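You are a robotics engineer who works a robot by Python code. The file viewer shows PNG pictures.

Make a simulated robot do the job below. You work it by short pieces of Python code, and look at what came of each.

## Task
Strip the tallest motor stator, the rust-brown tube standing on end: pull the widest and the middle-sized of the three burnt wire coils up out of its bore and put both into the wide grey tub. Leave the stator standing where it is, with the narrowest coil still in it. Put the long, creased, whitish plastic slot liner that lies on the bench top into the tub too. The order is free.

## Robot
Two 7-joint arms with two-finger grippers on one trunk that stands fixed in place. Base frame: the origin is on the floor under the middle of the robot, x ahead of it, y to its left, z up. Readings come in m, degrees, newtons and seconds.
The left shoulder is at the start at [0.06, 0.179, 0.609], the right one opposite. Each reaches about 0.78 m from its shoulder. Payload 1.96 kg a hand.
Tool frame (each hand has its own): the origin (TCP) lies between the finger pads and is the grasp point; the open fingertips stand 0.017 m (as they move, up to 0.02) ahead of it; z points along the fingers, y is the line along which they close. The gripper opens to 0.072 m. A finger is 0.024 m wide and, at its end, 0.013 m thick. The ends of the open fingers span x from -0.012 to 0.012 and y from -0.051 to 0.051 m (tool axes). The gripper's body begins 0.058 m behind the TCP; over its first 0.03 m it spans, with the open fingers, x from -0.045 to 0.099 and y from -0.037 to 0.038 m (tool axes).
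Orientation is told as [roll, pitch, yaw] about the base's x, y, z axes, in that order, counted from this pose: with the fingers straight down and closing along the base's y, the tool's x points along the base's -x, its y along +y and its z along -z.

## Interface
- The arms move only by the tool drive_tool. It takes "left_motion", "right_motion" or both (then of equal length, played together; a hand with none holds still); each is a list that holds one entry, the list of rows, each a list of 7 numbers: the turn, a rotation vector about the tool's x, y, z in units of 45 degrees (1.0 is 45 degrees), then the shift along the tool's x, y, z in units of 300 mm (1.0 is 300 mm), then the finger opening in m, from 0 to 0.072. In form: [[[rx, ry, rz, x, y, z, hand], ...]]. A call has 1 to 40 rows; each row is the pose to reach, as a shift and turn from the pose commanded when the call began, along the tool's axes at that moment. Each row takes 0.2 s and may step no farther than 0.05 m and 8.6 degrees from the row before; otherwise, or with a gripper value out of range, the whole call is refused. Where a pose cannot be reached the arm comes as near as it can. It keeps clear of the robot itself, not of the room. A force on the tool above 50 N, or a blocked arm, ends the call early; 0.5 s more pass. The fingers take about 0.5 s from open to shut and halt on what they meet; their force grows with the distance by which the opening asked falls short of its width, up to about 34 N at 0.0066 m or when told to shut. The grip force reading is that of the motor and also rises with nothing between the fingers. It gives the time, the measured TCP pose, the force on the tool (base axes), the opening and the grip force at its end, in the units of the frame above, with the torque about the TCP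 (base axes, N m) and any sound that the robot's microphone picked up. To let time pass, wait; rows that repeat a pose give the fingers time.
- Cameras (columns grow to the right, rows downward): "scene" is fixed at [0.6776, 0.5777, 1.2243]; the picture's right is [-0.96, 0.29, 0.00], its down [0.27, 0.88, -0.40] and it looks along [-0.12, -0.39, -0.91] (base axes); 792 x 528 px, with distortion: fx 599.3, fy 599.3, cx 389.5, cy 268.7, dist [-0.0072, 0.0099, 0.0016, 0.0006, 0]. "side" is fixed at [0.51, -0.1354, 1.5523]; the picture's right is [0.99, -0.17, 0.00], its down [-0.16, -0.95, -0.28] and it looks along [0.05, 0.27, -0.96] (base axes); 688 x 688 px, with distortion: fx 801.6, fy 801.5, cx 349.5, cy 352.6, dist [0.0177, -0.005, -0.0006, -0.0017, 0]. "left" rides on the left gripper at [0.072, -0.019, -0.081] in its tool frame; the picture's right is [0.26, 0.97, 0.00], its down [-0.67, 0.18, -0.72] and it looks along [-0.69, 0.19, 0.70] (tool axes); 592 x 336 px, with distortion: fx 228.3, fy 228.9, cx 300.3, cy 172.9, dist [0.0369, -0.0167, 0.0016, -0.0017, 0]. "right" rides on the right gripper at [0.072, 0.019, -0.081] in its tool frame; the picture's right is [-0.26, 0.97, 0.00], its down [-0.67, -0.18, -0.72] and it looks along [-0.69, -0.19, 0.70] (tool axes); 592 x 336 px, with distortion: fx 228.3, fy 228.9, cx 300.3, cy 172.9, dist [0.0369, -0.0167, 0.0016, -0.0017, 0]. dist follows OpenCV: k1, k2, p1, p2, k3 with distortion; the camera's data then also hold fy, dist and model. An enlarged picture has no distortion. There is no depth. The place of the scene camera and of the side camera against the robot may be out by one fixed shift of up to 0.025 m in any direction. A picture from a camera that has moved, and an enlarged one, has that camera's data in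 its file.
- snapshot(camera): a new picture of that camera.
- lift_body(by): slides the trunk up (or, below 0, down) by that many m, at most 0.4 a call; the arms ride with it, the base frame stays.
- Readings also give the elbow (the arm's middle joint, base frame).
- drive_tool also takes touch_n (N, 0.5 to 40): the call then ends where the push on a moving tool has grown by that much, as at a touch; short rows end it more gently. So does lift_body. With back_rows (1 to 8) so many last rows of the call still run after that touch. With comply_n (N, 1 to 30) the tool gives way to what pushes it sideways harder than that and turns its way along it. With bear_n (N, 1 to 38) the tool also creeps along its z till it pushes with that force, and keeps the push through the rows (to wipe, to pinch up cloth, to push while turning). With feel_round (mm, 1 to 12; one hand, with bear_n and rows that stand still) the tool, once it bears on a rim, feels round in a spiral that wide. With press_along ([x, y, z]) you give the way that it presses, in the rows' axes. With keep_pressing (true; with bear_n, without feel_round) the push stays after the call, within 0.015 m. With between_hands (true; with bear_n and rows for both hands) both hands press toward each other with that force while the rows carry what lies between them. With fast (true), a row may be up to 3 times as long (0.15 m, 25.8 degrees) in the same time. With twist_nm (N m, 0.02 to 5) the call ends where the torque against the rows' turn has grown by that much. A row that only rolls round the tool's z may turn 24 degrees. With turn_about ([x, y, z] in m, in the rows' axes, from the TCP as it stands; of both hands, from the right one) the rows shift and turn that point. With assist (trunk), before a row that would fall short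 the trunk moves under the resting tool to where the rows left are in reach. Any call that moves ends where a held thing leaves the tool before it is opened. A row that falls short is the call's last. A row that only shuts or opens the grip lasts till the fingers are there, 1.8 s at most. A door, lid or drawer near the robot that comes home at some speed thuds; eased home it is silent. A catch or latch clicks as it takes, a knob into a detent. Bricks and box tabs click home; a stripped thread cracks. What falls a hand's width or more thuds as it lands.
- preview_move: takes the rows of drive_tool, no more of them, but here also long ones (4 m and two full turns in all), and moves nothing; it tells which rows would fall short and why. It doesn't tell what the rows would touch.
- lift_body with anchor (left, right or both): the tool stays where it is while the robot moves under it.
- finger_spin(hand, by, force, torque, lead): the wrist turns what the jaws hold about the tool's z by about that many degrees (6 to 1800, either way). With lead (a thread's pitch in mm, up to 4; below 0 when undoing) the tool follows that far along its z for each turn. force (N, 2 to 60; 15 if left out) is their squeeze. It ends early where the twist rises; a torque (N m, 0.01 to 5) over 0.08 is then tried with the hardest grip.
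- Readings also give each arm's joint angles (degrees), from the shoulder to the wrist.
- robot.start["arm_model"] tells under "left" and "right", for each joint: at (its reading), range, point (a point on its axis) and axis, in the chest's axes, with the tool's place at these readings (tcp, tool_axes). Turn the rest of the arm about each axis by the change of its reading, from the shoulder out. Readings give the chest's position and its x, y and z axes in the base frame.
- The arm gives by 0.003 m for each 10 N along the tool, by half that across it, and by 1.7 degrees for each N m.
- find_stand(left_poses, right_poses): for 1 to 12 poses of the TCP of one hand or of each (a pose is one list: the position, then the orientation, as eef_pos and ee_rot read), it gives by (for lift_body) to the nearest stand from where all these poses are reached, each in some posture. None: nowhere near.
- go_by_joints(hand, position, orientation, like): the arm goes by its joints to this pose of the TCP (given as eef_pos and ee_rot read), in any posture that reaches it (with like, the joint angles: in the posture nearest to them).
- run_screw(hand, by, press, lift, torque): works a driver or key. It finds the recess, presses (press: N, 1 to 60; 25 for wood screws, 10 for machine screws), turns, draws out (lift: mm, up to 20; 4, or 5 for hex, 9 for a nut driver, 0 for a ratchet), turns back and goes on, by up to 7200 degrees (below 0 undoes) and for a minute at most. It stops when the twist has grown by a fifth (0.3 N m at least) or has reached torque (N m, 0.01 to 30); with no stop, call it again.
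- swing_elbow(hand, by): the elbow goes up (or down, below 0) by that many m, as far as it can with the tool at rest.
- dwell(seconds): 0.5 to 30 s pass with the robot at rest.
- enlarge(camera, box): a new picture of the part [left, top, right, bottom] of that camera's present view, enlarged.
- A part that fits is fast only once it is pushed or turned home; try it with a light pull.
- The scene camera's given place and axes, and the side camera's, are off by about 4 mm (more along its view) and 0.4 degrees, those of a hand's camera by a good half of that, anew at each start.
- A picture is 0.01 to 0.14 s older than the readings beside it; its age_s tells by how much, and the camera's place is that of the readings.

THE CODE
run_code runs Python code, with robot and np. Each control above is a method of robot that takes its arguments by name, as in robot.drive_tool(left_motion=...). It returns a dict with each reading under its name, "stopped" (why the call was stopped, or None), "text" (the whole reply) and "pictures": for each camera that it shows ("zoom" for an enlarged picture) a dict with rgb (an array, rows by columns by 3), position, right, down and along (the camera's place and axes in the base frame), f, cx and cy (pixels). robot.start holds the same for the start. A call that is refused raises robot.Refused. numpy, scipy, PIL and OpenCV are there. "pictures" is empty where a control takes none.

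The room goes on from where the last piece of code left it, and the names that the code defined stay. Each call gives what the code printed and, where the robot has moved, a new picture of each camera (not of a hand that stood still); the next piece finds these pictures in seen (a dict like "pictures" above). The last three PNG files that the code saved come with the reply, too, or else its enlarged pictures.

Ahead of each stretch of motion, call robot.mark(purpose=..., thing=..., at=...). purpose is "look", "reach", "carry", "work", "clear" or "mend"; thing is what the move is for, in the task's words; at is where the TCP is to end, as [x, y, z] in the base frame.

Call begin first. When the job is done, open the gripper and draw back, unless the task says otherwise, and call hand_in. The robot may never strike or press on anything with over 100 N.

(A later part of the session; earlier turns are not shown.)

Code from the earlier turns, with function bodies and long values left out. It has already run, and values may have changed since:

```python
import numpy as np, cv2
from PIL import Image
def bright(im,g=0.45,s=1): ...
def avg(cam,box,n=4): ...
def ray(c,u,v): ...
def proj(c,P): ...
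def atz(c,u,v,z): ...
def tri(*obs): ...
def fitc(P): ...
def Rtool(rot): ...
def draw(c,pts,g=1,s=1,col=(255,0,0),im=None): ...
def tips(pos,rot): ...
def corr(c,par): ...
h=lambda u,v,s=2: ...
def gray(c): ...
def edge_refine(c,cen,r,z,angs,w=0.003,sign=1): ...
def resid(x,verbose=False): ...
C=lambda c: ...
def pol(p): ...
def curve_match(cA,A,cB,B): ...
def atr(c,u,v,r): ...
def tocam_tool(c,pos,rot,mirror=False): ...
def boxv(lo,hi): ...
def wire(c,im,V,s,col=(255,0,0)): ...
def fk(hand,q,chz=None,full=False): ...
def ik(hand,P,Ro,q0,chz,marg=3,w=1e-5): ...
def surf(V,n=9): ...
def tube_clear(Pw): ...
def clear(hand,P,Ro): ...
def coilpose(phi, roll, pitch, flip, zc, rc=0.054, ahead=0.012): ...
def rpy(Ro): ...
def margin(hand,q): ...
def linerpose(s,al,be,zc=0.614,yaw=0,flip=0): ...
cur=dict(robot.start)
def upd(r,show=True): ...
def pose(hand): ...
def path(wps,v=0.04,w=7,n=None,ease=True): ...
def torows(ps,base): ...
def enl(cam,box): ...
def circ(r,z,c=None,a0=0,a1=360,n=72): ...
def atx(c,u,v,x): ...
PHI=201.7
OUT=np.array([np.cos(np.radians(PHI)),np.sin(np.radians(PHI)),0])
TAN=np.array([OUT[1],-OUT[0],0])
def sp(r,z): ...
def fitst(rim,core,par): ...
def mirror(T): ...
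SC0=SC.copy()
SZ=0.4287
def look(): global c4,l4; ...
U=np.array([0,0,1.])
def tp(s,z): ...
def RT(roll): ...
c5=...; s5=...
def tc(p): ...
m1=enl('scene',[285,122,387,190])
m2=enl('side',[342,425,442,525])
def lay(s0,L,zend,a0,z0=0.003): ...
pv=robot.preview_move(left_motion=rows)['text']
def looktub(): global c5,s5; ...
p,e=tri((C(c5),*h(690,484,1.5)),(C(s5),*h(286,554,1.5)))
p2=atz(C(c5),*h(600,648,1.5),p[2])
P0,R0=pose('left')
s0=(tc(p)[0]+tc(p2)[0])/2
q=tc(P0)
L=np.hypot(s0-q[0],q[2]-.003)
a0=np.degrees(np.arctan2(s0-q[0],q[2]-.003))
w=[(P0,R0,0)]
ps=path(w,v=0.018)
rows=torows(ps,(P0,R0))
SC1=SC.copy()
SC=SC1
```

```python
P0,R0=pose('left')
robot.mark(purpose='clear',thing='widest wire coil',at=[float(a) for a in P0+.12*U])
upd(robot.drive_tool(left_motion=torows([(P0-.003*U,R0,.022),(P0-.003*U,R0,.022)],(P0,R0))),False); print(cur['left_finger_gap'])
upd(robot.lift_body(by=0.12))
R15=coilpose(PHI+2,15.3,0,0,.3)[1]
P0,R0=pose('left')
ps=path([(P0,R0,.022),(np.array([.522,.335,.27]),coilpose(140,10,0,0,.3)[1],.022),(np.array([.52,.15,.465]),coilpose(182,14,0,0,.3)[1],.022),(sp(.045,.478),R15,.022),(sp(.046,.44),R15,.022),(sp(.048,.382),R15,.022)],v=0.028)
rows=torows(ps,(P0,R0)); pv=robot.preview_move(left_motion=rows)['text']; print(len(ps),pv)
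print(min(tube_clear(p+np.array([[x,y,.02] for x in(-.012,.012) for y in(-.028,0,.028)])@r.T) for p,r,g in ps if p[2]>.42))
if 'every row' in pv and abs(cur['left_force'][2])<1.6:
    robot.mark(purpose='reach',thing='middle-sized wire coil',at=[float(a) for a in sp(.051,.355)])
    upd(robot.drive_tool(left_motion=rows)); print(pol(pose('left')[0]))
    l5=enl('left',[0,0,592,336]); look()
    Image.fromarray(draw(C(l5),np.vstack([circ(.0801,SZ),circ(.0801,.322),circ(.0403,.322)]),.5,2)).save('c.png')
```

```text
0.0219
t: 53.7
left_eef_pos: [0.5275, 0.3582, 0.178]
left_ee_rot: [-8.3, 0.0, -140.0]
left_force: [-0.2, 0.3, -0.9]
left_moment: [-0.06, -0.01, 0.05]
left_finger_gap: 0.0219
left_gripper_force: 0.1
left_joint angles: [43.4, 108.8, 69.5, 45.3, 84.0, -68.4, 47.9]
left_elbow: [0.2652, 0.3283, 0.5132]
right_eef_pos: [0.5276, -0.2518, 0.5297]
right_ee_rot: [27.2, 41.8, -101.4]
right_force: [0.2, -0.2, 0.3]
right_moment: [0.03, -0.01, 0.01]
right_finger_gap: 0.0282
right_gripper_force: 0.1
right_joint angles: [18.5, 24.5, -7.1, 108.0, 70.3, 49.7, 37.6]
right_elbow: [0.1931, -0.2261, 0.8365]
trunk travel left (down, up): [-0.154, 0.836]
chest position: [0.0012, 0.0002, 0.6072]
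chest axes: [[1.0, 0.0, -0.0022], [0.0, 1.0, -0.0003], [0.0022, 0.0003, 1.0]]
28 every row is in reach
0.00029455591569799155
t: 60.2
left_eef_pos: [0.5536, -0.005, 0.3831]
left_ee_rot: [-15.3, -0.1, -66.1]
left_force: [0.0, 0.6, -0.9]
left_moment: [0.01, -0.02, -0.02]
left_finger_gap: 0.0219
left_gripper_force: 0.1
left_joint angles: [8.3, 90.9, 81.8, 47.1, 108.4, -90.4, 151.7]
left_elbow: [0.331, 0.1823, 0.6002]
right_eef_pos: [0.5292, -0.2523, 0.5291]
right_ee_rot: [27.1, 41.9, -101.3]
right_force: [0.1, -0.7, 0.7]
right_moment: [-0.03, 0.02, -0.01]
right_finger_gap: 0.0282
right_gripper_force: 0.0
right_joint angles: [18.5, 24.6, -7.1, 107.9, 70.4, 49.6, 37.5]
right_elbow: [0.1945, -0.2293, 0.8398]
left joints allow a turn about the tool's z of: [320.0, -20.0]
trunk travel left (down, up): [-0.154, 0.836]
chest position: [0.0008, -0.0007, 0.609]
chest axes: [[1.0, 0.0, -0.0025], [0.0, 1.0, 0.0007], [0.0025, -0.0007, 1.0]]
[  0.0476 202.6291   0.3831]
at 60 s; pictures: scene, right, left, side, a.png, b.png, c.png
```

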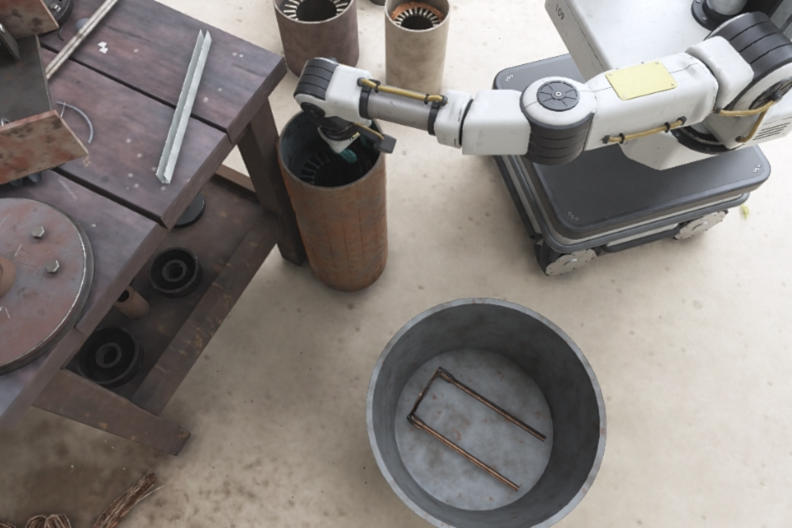

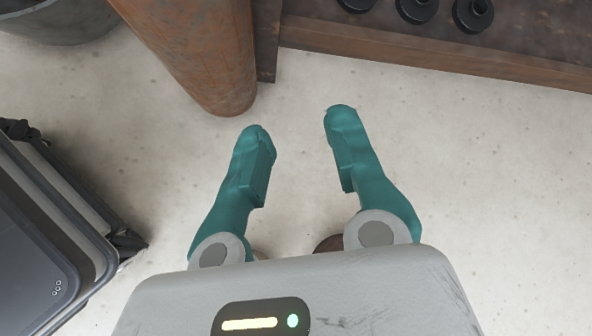

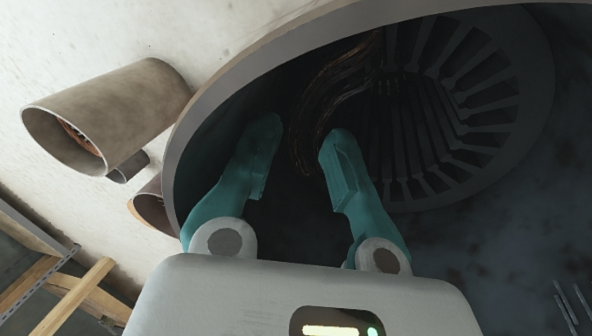

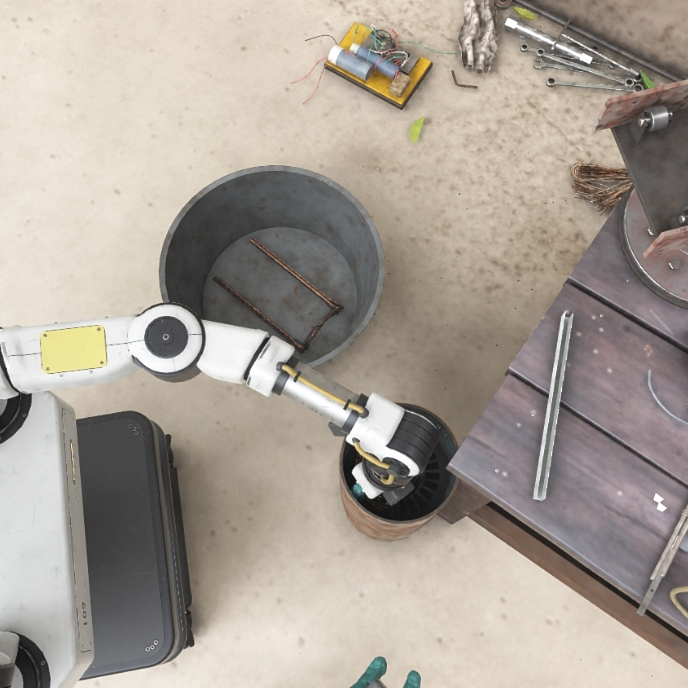

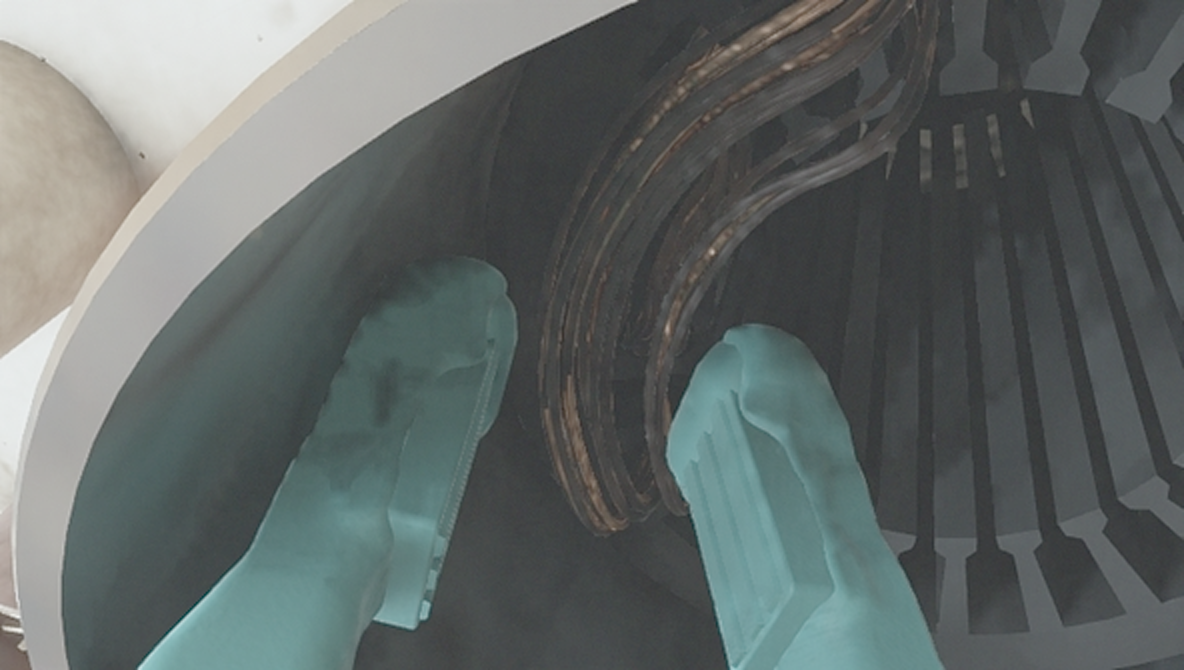

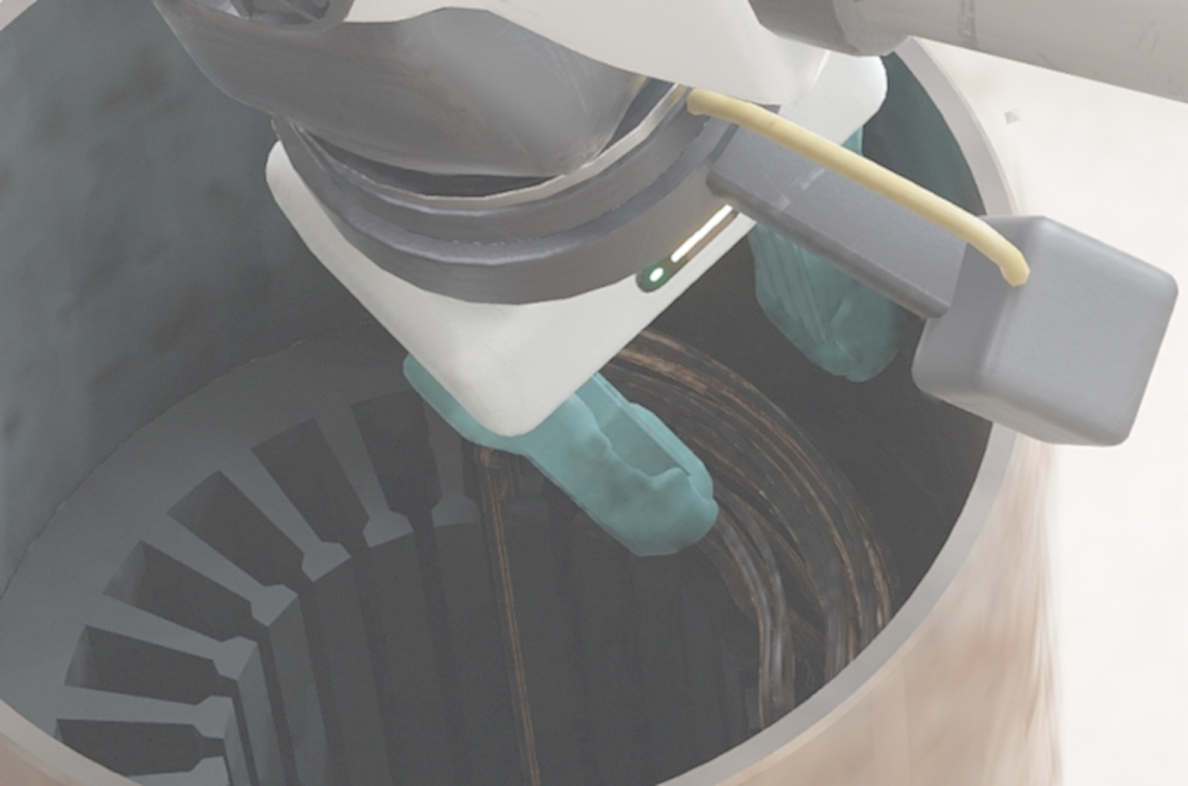

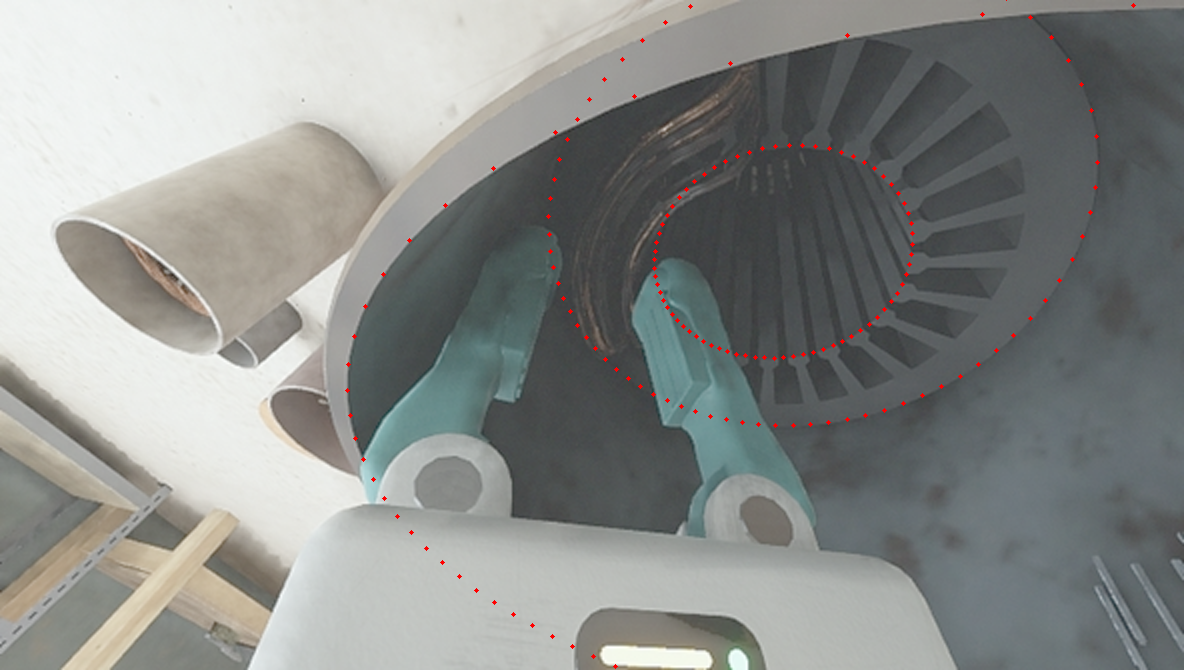

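```python
P0,R0=pose('left')
ps=path([(P0,R0,.022),(P0+.0015*OUT+.0008*TAN-.012*U,R0,.022),(P0+.0015*OUT+.0008*TAN-.0265*U,R0,.022)],v=0.005)
upd(robot.drive_tool(left_motion=torows(ps,(P0,R0)),touch_n=6)); print(pol(pose('left')[0]),clear('left',*pose('left'))); look()
```

```text
t: 62.2
left_eef_pos: [0.5503, -0.0037, 0.3581]
left_ee_rot: [-15.3, -0.1, -66.1]
left_force: [-0.3, -0.7, -0.5]
left_moment: [0.0, -0.03, 0.01]
left_finger_gap: 0.0219
left_gripper_force: 0.0
left_joint angles: [8.0, 93.3, 80.6, 46.5, 107.6, -88.0, 151.0]
left_elbow: [0.3319, 0.1814, 0.588]
right_eef_pos: [0.5292, -0.2523, 0.5291]
right_ee_rot: [27.1, 41.9, -101.3]
right_force: [0.4, -0.2, -0.4]
right_moment: [0.02, -0.04, -0.01]
right_finger_gap: 0.0282
right_gripper_force: 0.0
right_joint angles: [18.5, 24.6, -7.1, 107.9, 70.4, 49.6, 37.5]
right_elbow: [0.1945, -0.2293, 0.8398]
left joints allow a turn about the tool's z of: [320.0, -20.0]
trunk travel left (down, up): [-0.154, 0.836]
chest position: [0.0008, -0.0007, 0.609]
chest axes: [[1.0, 0.0, -0.0025], [0.0, 1.0, 0.0007], [0.0025, -0.0007, 1.0]]
[  0.0502 199.8075   0.3581] {'white': np.float64(4.2), 'box': np.float64(14.4), 'cam': np.float64(10.2), 'ring': np.float64(24.8), 'brk': np.float64(14.3)}
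at 62 s; pictures: scene, left, side, a.png, b.png
```

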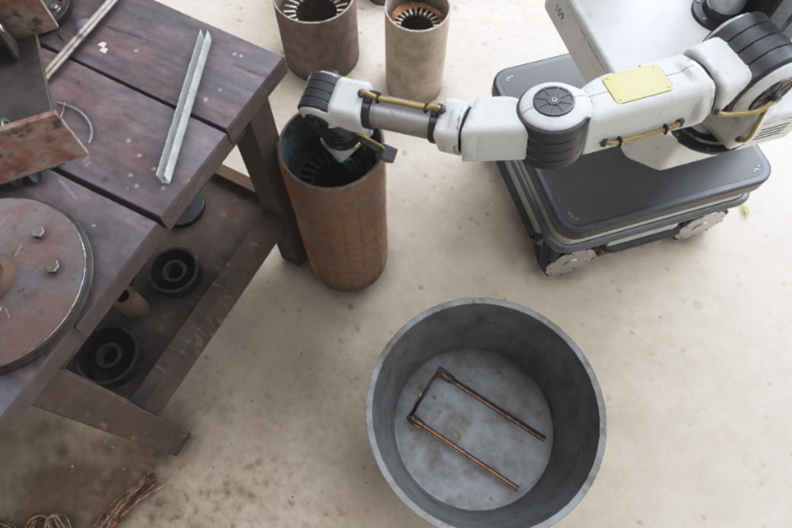

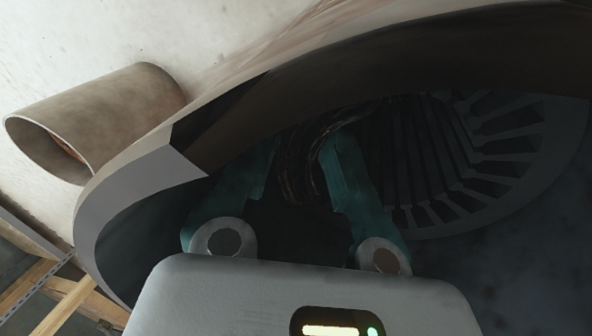

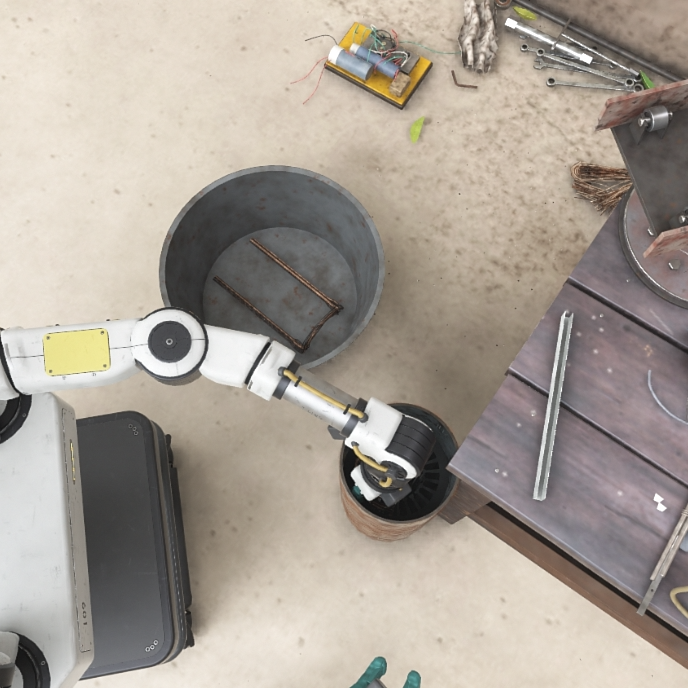

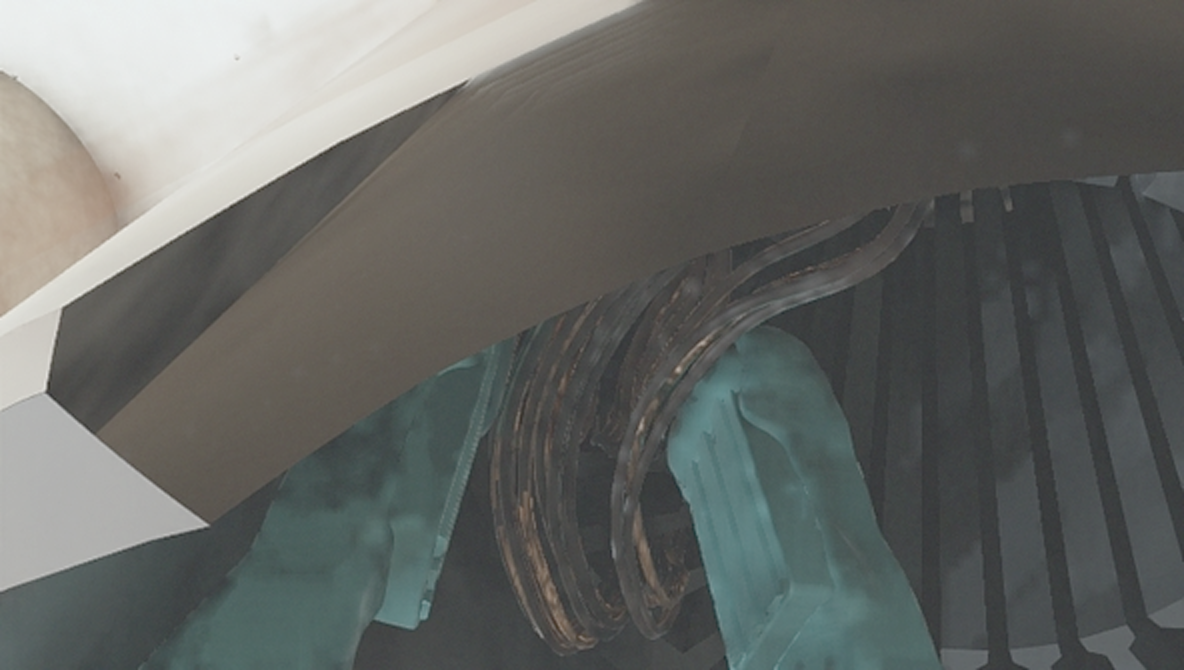

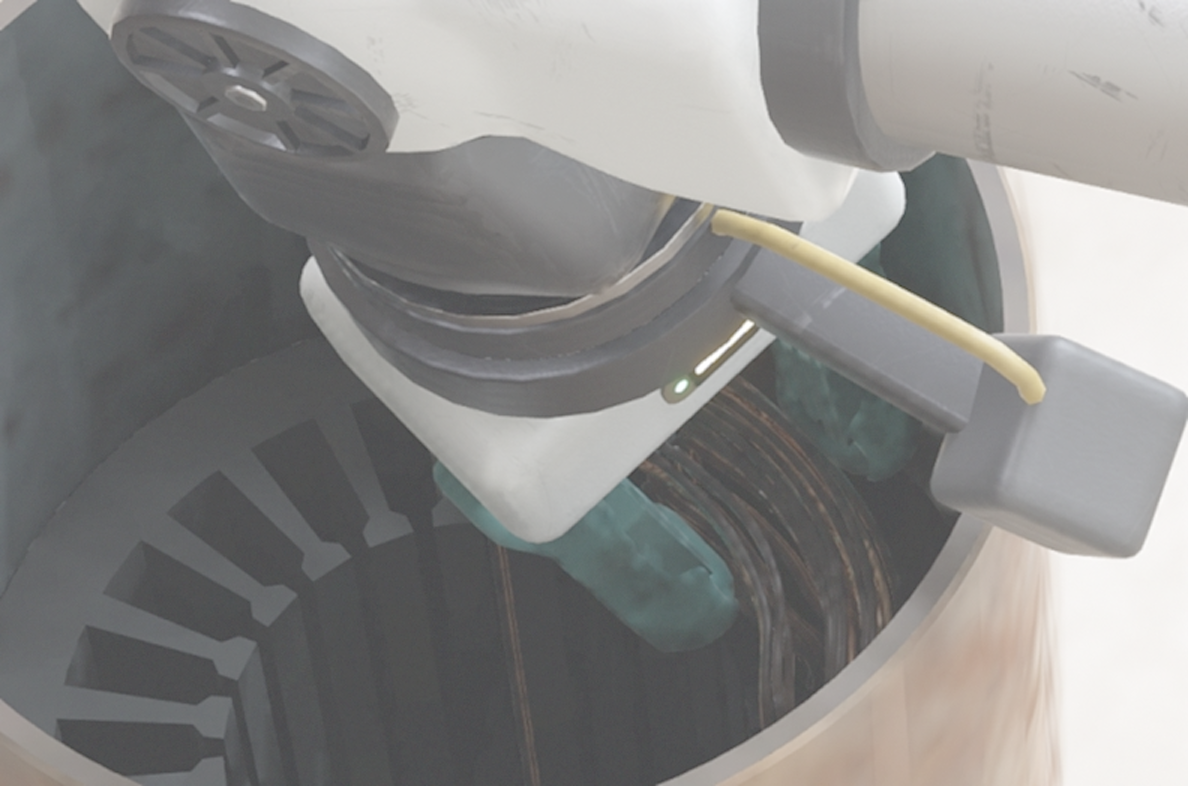

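```python
P0,R0=pose('left'); d=-.004*U+.001*OUT-.0005*TAN
ps=[(P0-.003*U,R0,.022),(P0-.004*U,R0,.018),(P0+d,R0,.012),(P0+d,R0,0),(P0+d,R0,0),(P0+d,R0,0)]
upd(robot.drive_tool(left_motion=torows(ps,(P0,R0)))); print(pol(pose('left')[0]),clear('left',*pose('left'))); look()
```

```text
t: 68.4
left_eef_pos: [0.5497, -0.0058, 0.3546]
left_ee_rot: [-14.6, -0.1, -66.4]
left_force: [-9.4, 0.6, 2.1]
left_mean force: [-9.7, 0.97, 1.99]
left_moment: [0.18, -0.27, -0.1]
left_finger_gap: 0.0092
left_gripper_force: 33.8
left_joint angles: [8.3, 93.6, 80.1, 47.6, 107.0, -87.0, 151.5]
left_elbow: [0.3317, 0.182, 0.5854]
right_eef_pos: [0.5291, -0.2523, 0.5293]
right_ee_rot: [27.1, 41.9, -101.3]
right_force: [0.0, -0.6, 0.4]
right_mean force: [-0.02, 0.05, 0.37]
right_moment: [-0.02, -0.01, 0.01]
right_finger_gap: 0.0282
right_gripper_force: 0.1
right_joint angles: [18.5, 24.7, -7.1, 107.8, 70.4, 49.6, 37.6]
right_elbow: [0.1945, -0.2293, 0.8398]
left joints allow a turn about the tool's z of: [320.0, -20.0]
trunk travel left (down, up): [-0.154, 0.836]
chest position: [0.0004, -0.0007, 0.609]
chest axes: [[1.0, 0.0, -0.0017], [0.0, 1.0, 0.0007], [0.0017, -0.0007, 1.0]]
[  0.0515 201.7807   0.3546] {'white': np.float64(2.9), 'box': np.float64(11.5), 'cam': np.float64(7.1), 'ring': np.float64(20.8), 'brk': np.float64(11.5)}
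at 69 s; pictures: scene, left, side, a.png, b.png
```

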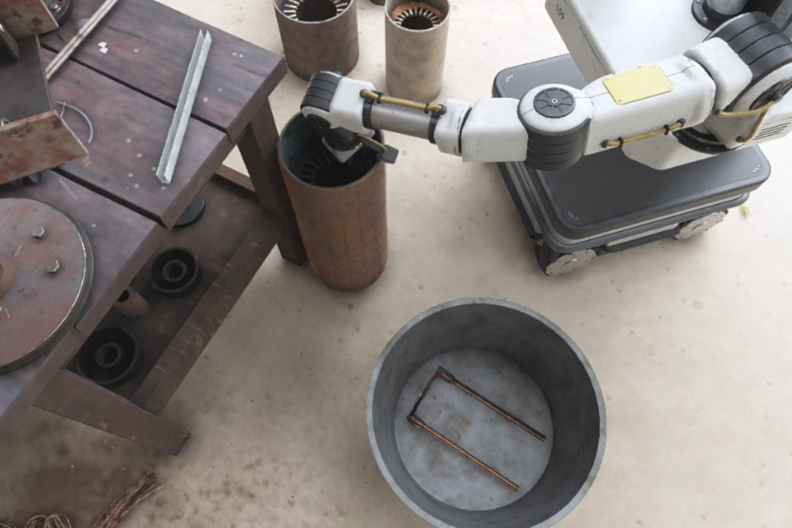

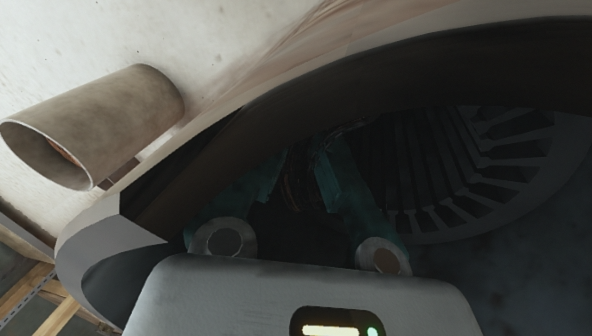

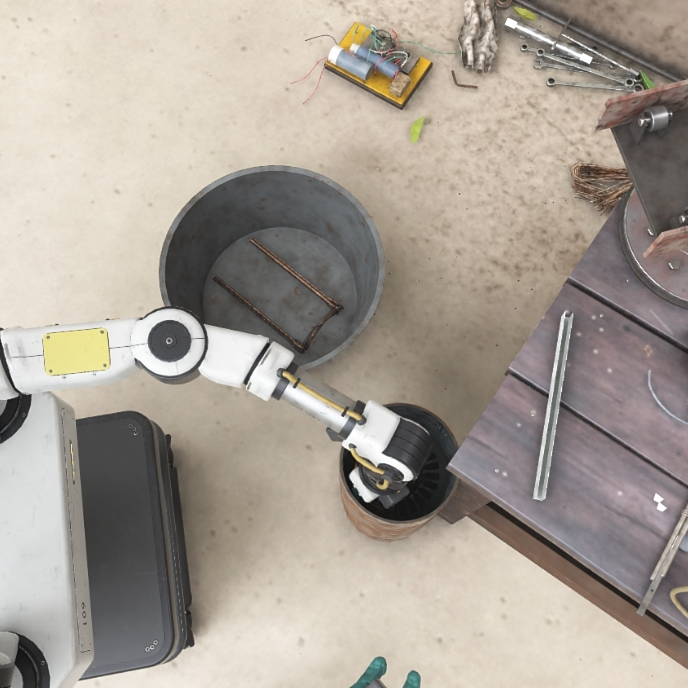

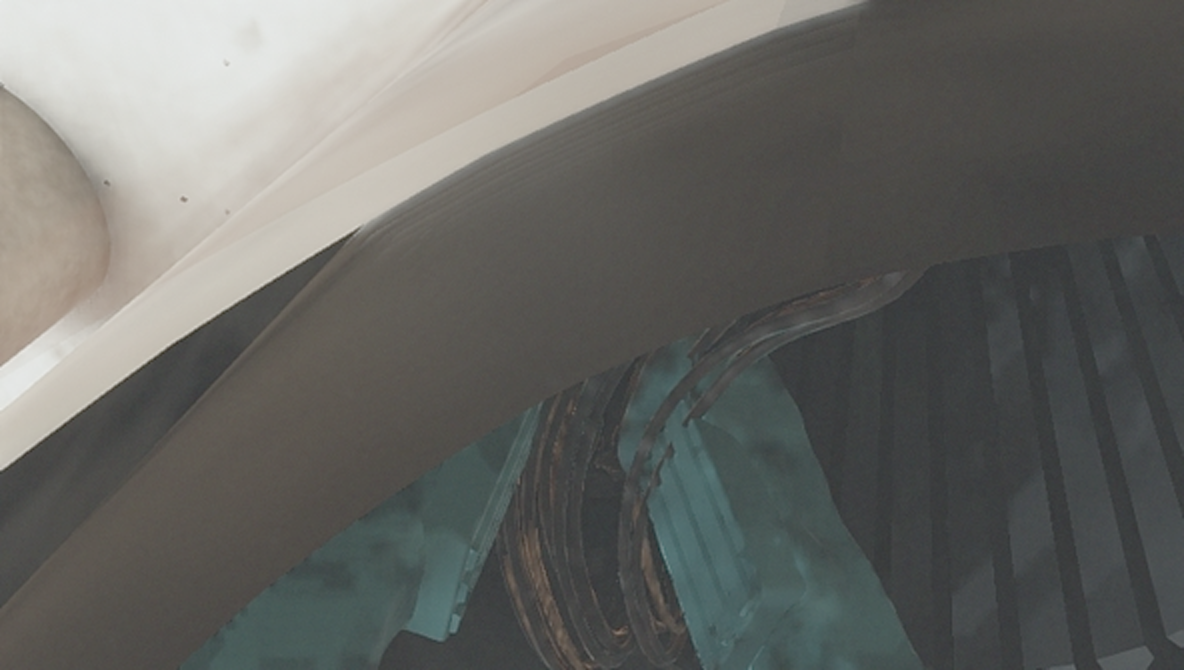

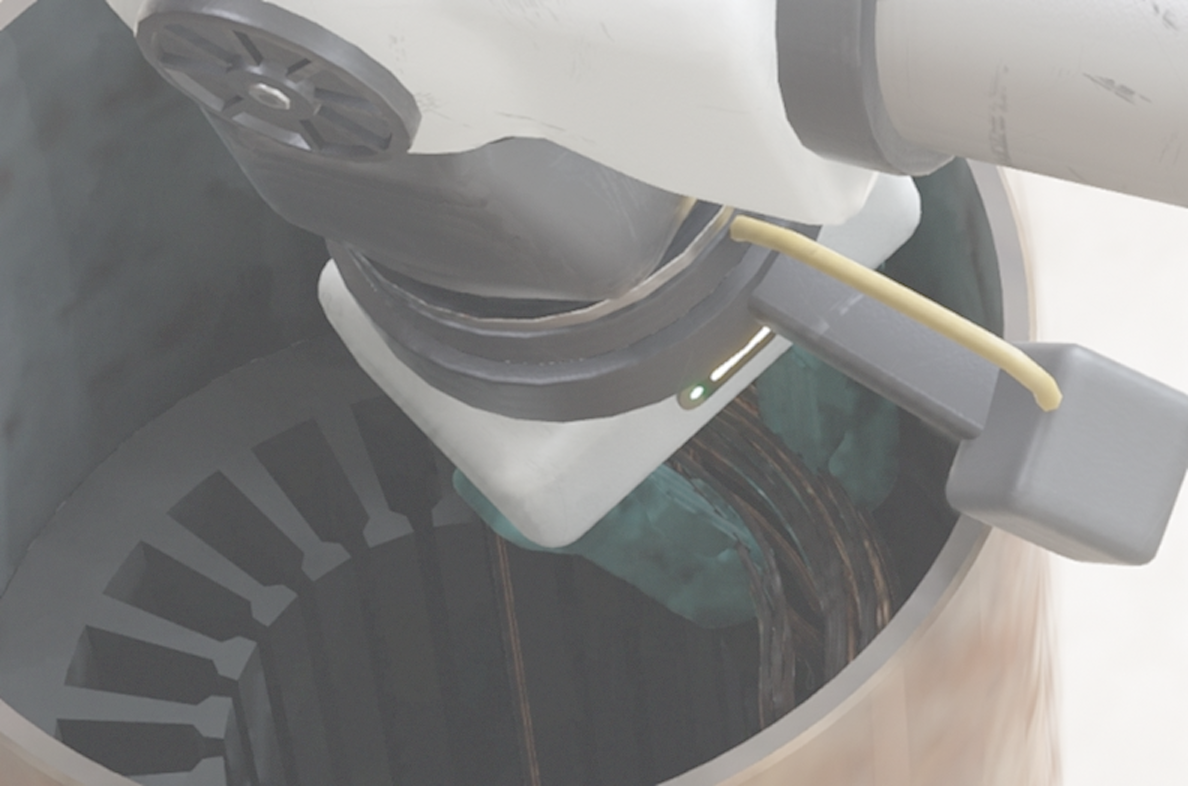

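```python
P0,R0=pose('left'); R0=Rtool([-15.3,-0.1,-66.1])
robot.mark(purpose='work',thing='middle-sized wire coil',at=[float(P0[0]),float(P0[1]),0.69])
ps=path([(P0,R0,0),(P0+.006*U+.001*OUT,R0,0),(P0+.06*U+.001*OUT,R0,0)],v=0.005)
upd(robot.drive_tool(left_motion=torows(ps,(P0,R0)),touch_n=35)); print(pol(pose('left')[0])); look()
```

```text
t: 72.0
left_eef_pos: [0.5508, -0.0044, 0.4139]
left_ee_rot: [-15.1, -0.2, -66.2]
left_force: [0.6, -0.2, -1.9]
left_moment: [-0.03, 0.05, 0.03]
left_finger_gap: 0.0021
left_gripper_force: 30.7
left_joint angles: [9.9, 88.8, 84.8, 50.2, 107.8, -93.1, 153.9]
left_elbow: [0.3308, 0.1902, 0.6091]
right_eef_pos: [0.5292, -0.2523, 0.5291]
right_ee_rot: [27.1, 41.9, -101.3]
right_force: [-0.4, 0.3, 0.3]
right_moment: [0.0, -0.02, 0.0]
right_finger_gap: 0.0282
right_gripper_force: 0.1
right_joint angles: [18.5, 24.5, -7.1, 107.9, 70.4, 49.6, 37.6]
right_elbow: [0.1959, -0.2282, 0.8396]
left joints allow a turn about the tool's z of: [320.0, -20.0]
trunk travel left (down, up): [-0.154, 0.836]
chest position: [0.0009, -0.0007, 0.6085]
chest axes: [[1.0, 0.0, -0.0027], [0.0, 1.0, 0.0006], [0.0027, -0.0006, 1.0]]
heard: pop
[  0.0499 200.7575   0.4139]
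at 72 s; pictures: scene, left, side, a.png, b.png
```

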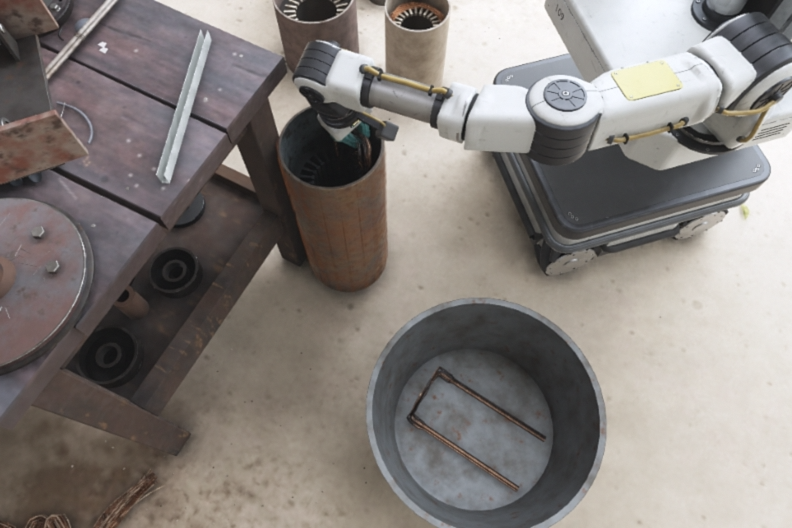

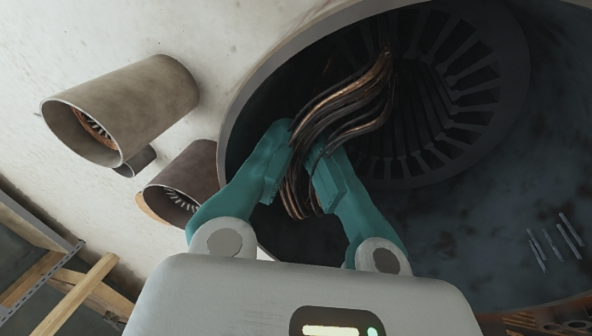

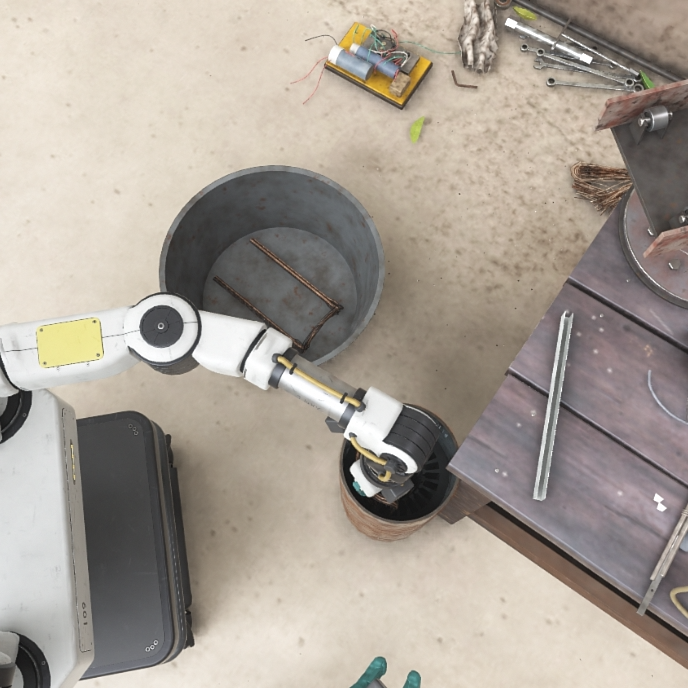

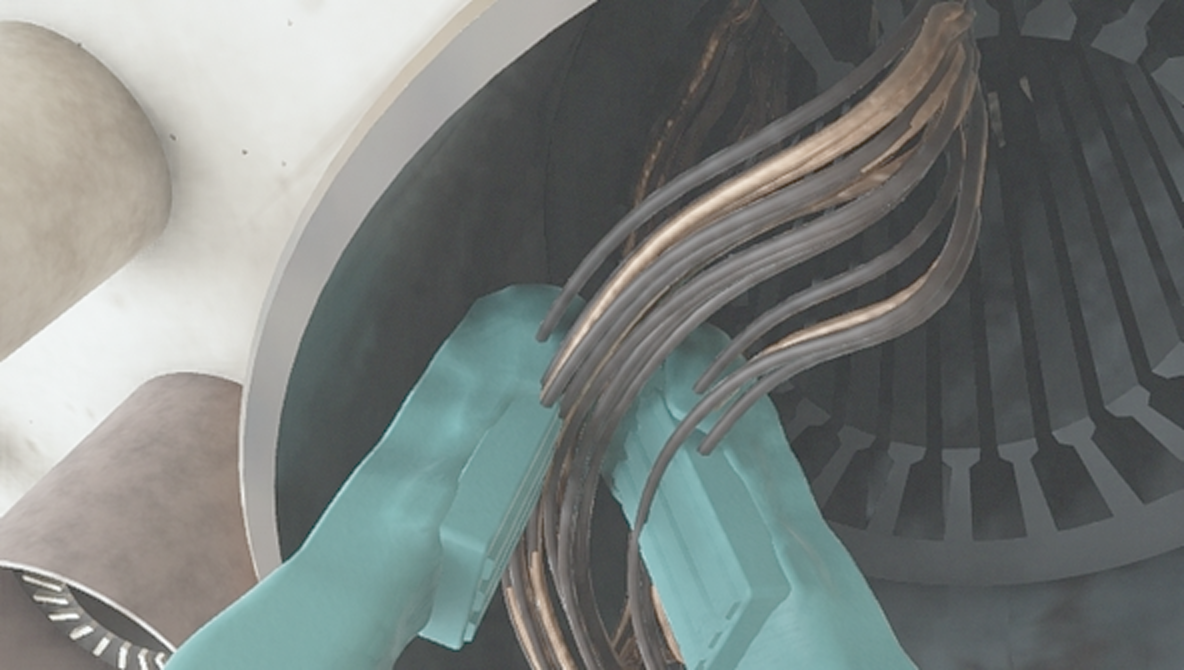

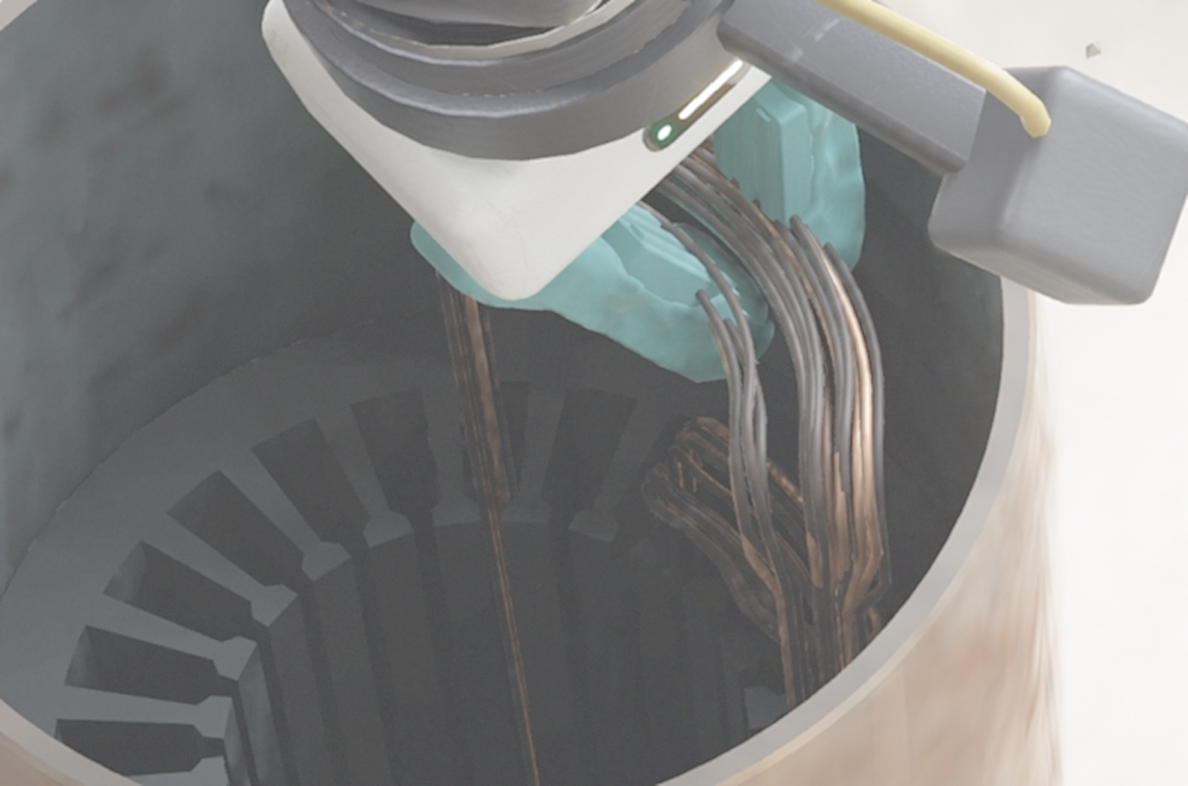

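```python
upd(robot.lift_body(by=0.22,touch_n=20)); print(pol(pose('left')[0]))
c5=enl('scene',[230,10,470,200]); s5=enl('side',[310,380,480,550]); r5=enl('right',[100,0,290,108])
Image.fromarray(bright(c5['rgb'],.55,1.5)).save('a.png'); Image.fromarray(bright(s5['rgb'],.55,1.5)).save('b.png'); Image.fromarray(bright(r5['rgb'],.55,2)).save('c.png')
```

```text
t: 86.2
left_eef_pos: [0.5522, -0.0052, 0.6335]
left_ee_rot: [-15.1, -0.2, -66.2]
left_force: [0.0, 0.6, -1.5]
left_moment: [0.02, 0.02, -0.03]
left_finger_gap: 0.0011
left_gripper_force: 29.3
left_joint angles: [9.8, 88.5, 84.8, 50.1, 108.1, -93.4, 153.9]
left_elbow: [0.3319, 0.1909, 0.8293]
right_eef_pos: [0.529, -0.2527, 0.7494]
right_ee_rot: [27.1, 41.9, -101.3]
right_force: [0.3, 0.0, 0.3]
right_moment: [-0.01, 0.02, -0.01]
right_finger_gap: 0.0282
right_gripper_force: 0.1
right_joint angles: [18.6, 24.1, -7.1, 107.9, 70.0, 49.8, 38.1]
right_elbow: [0.1924, -0.2283, 1.0573]
trunk travel left (down, up): [-0.374, 0.616]
chest position: [0.0017, -0.0005, 0.8258]
chest axes: [[1.0, 0.0, -0.0027], [0.0, 1.0, 0.0007], [0.0027, -0.0007, 1.0]]
[  0.0489 202.2145   0.6335]
at 86 s; pictures: scene, right, left, side, a.png, b.png, c.png
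```

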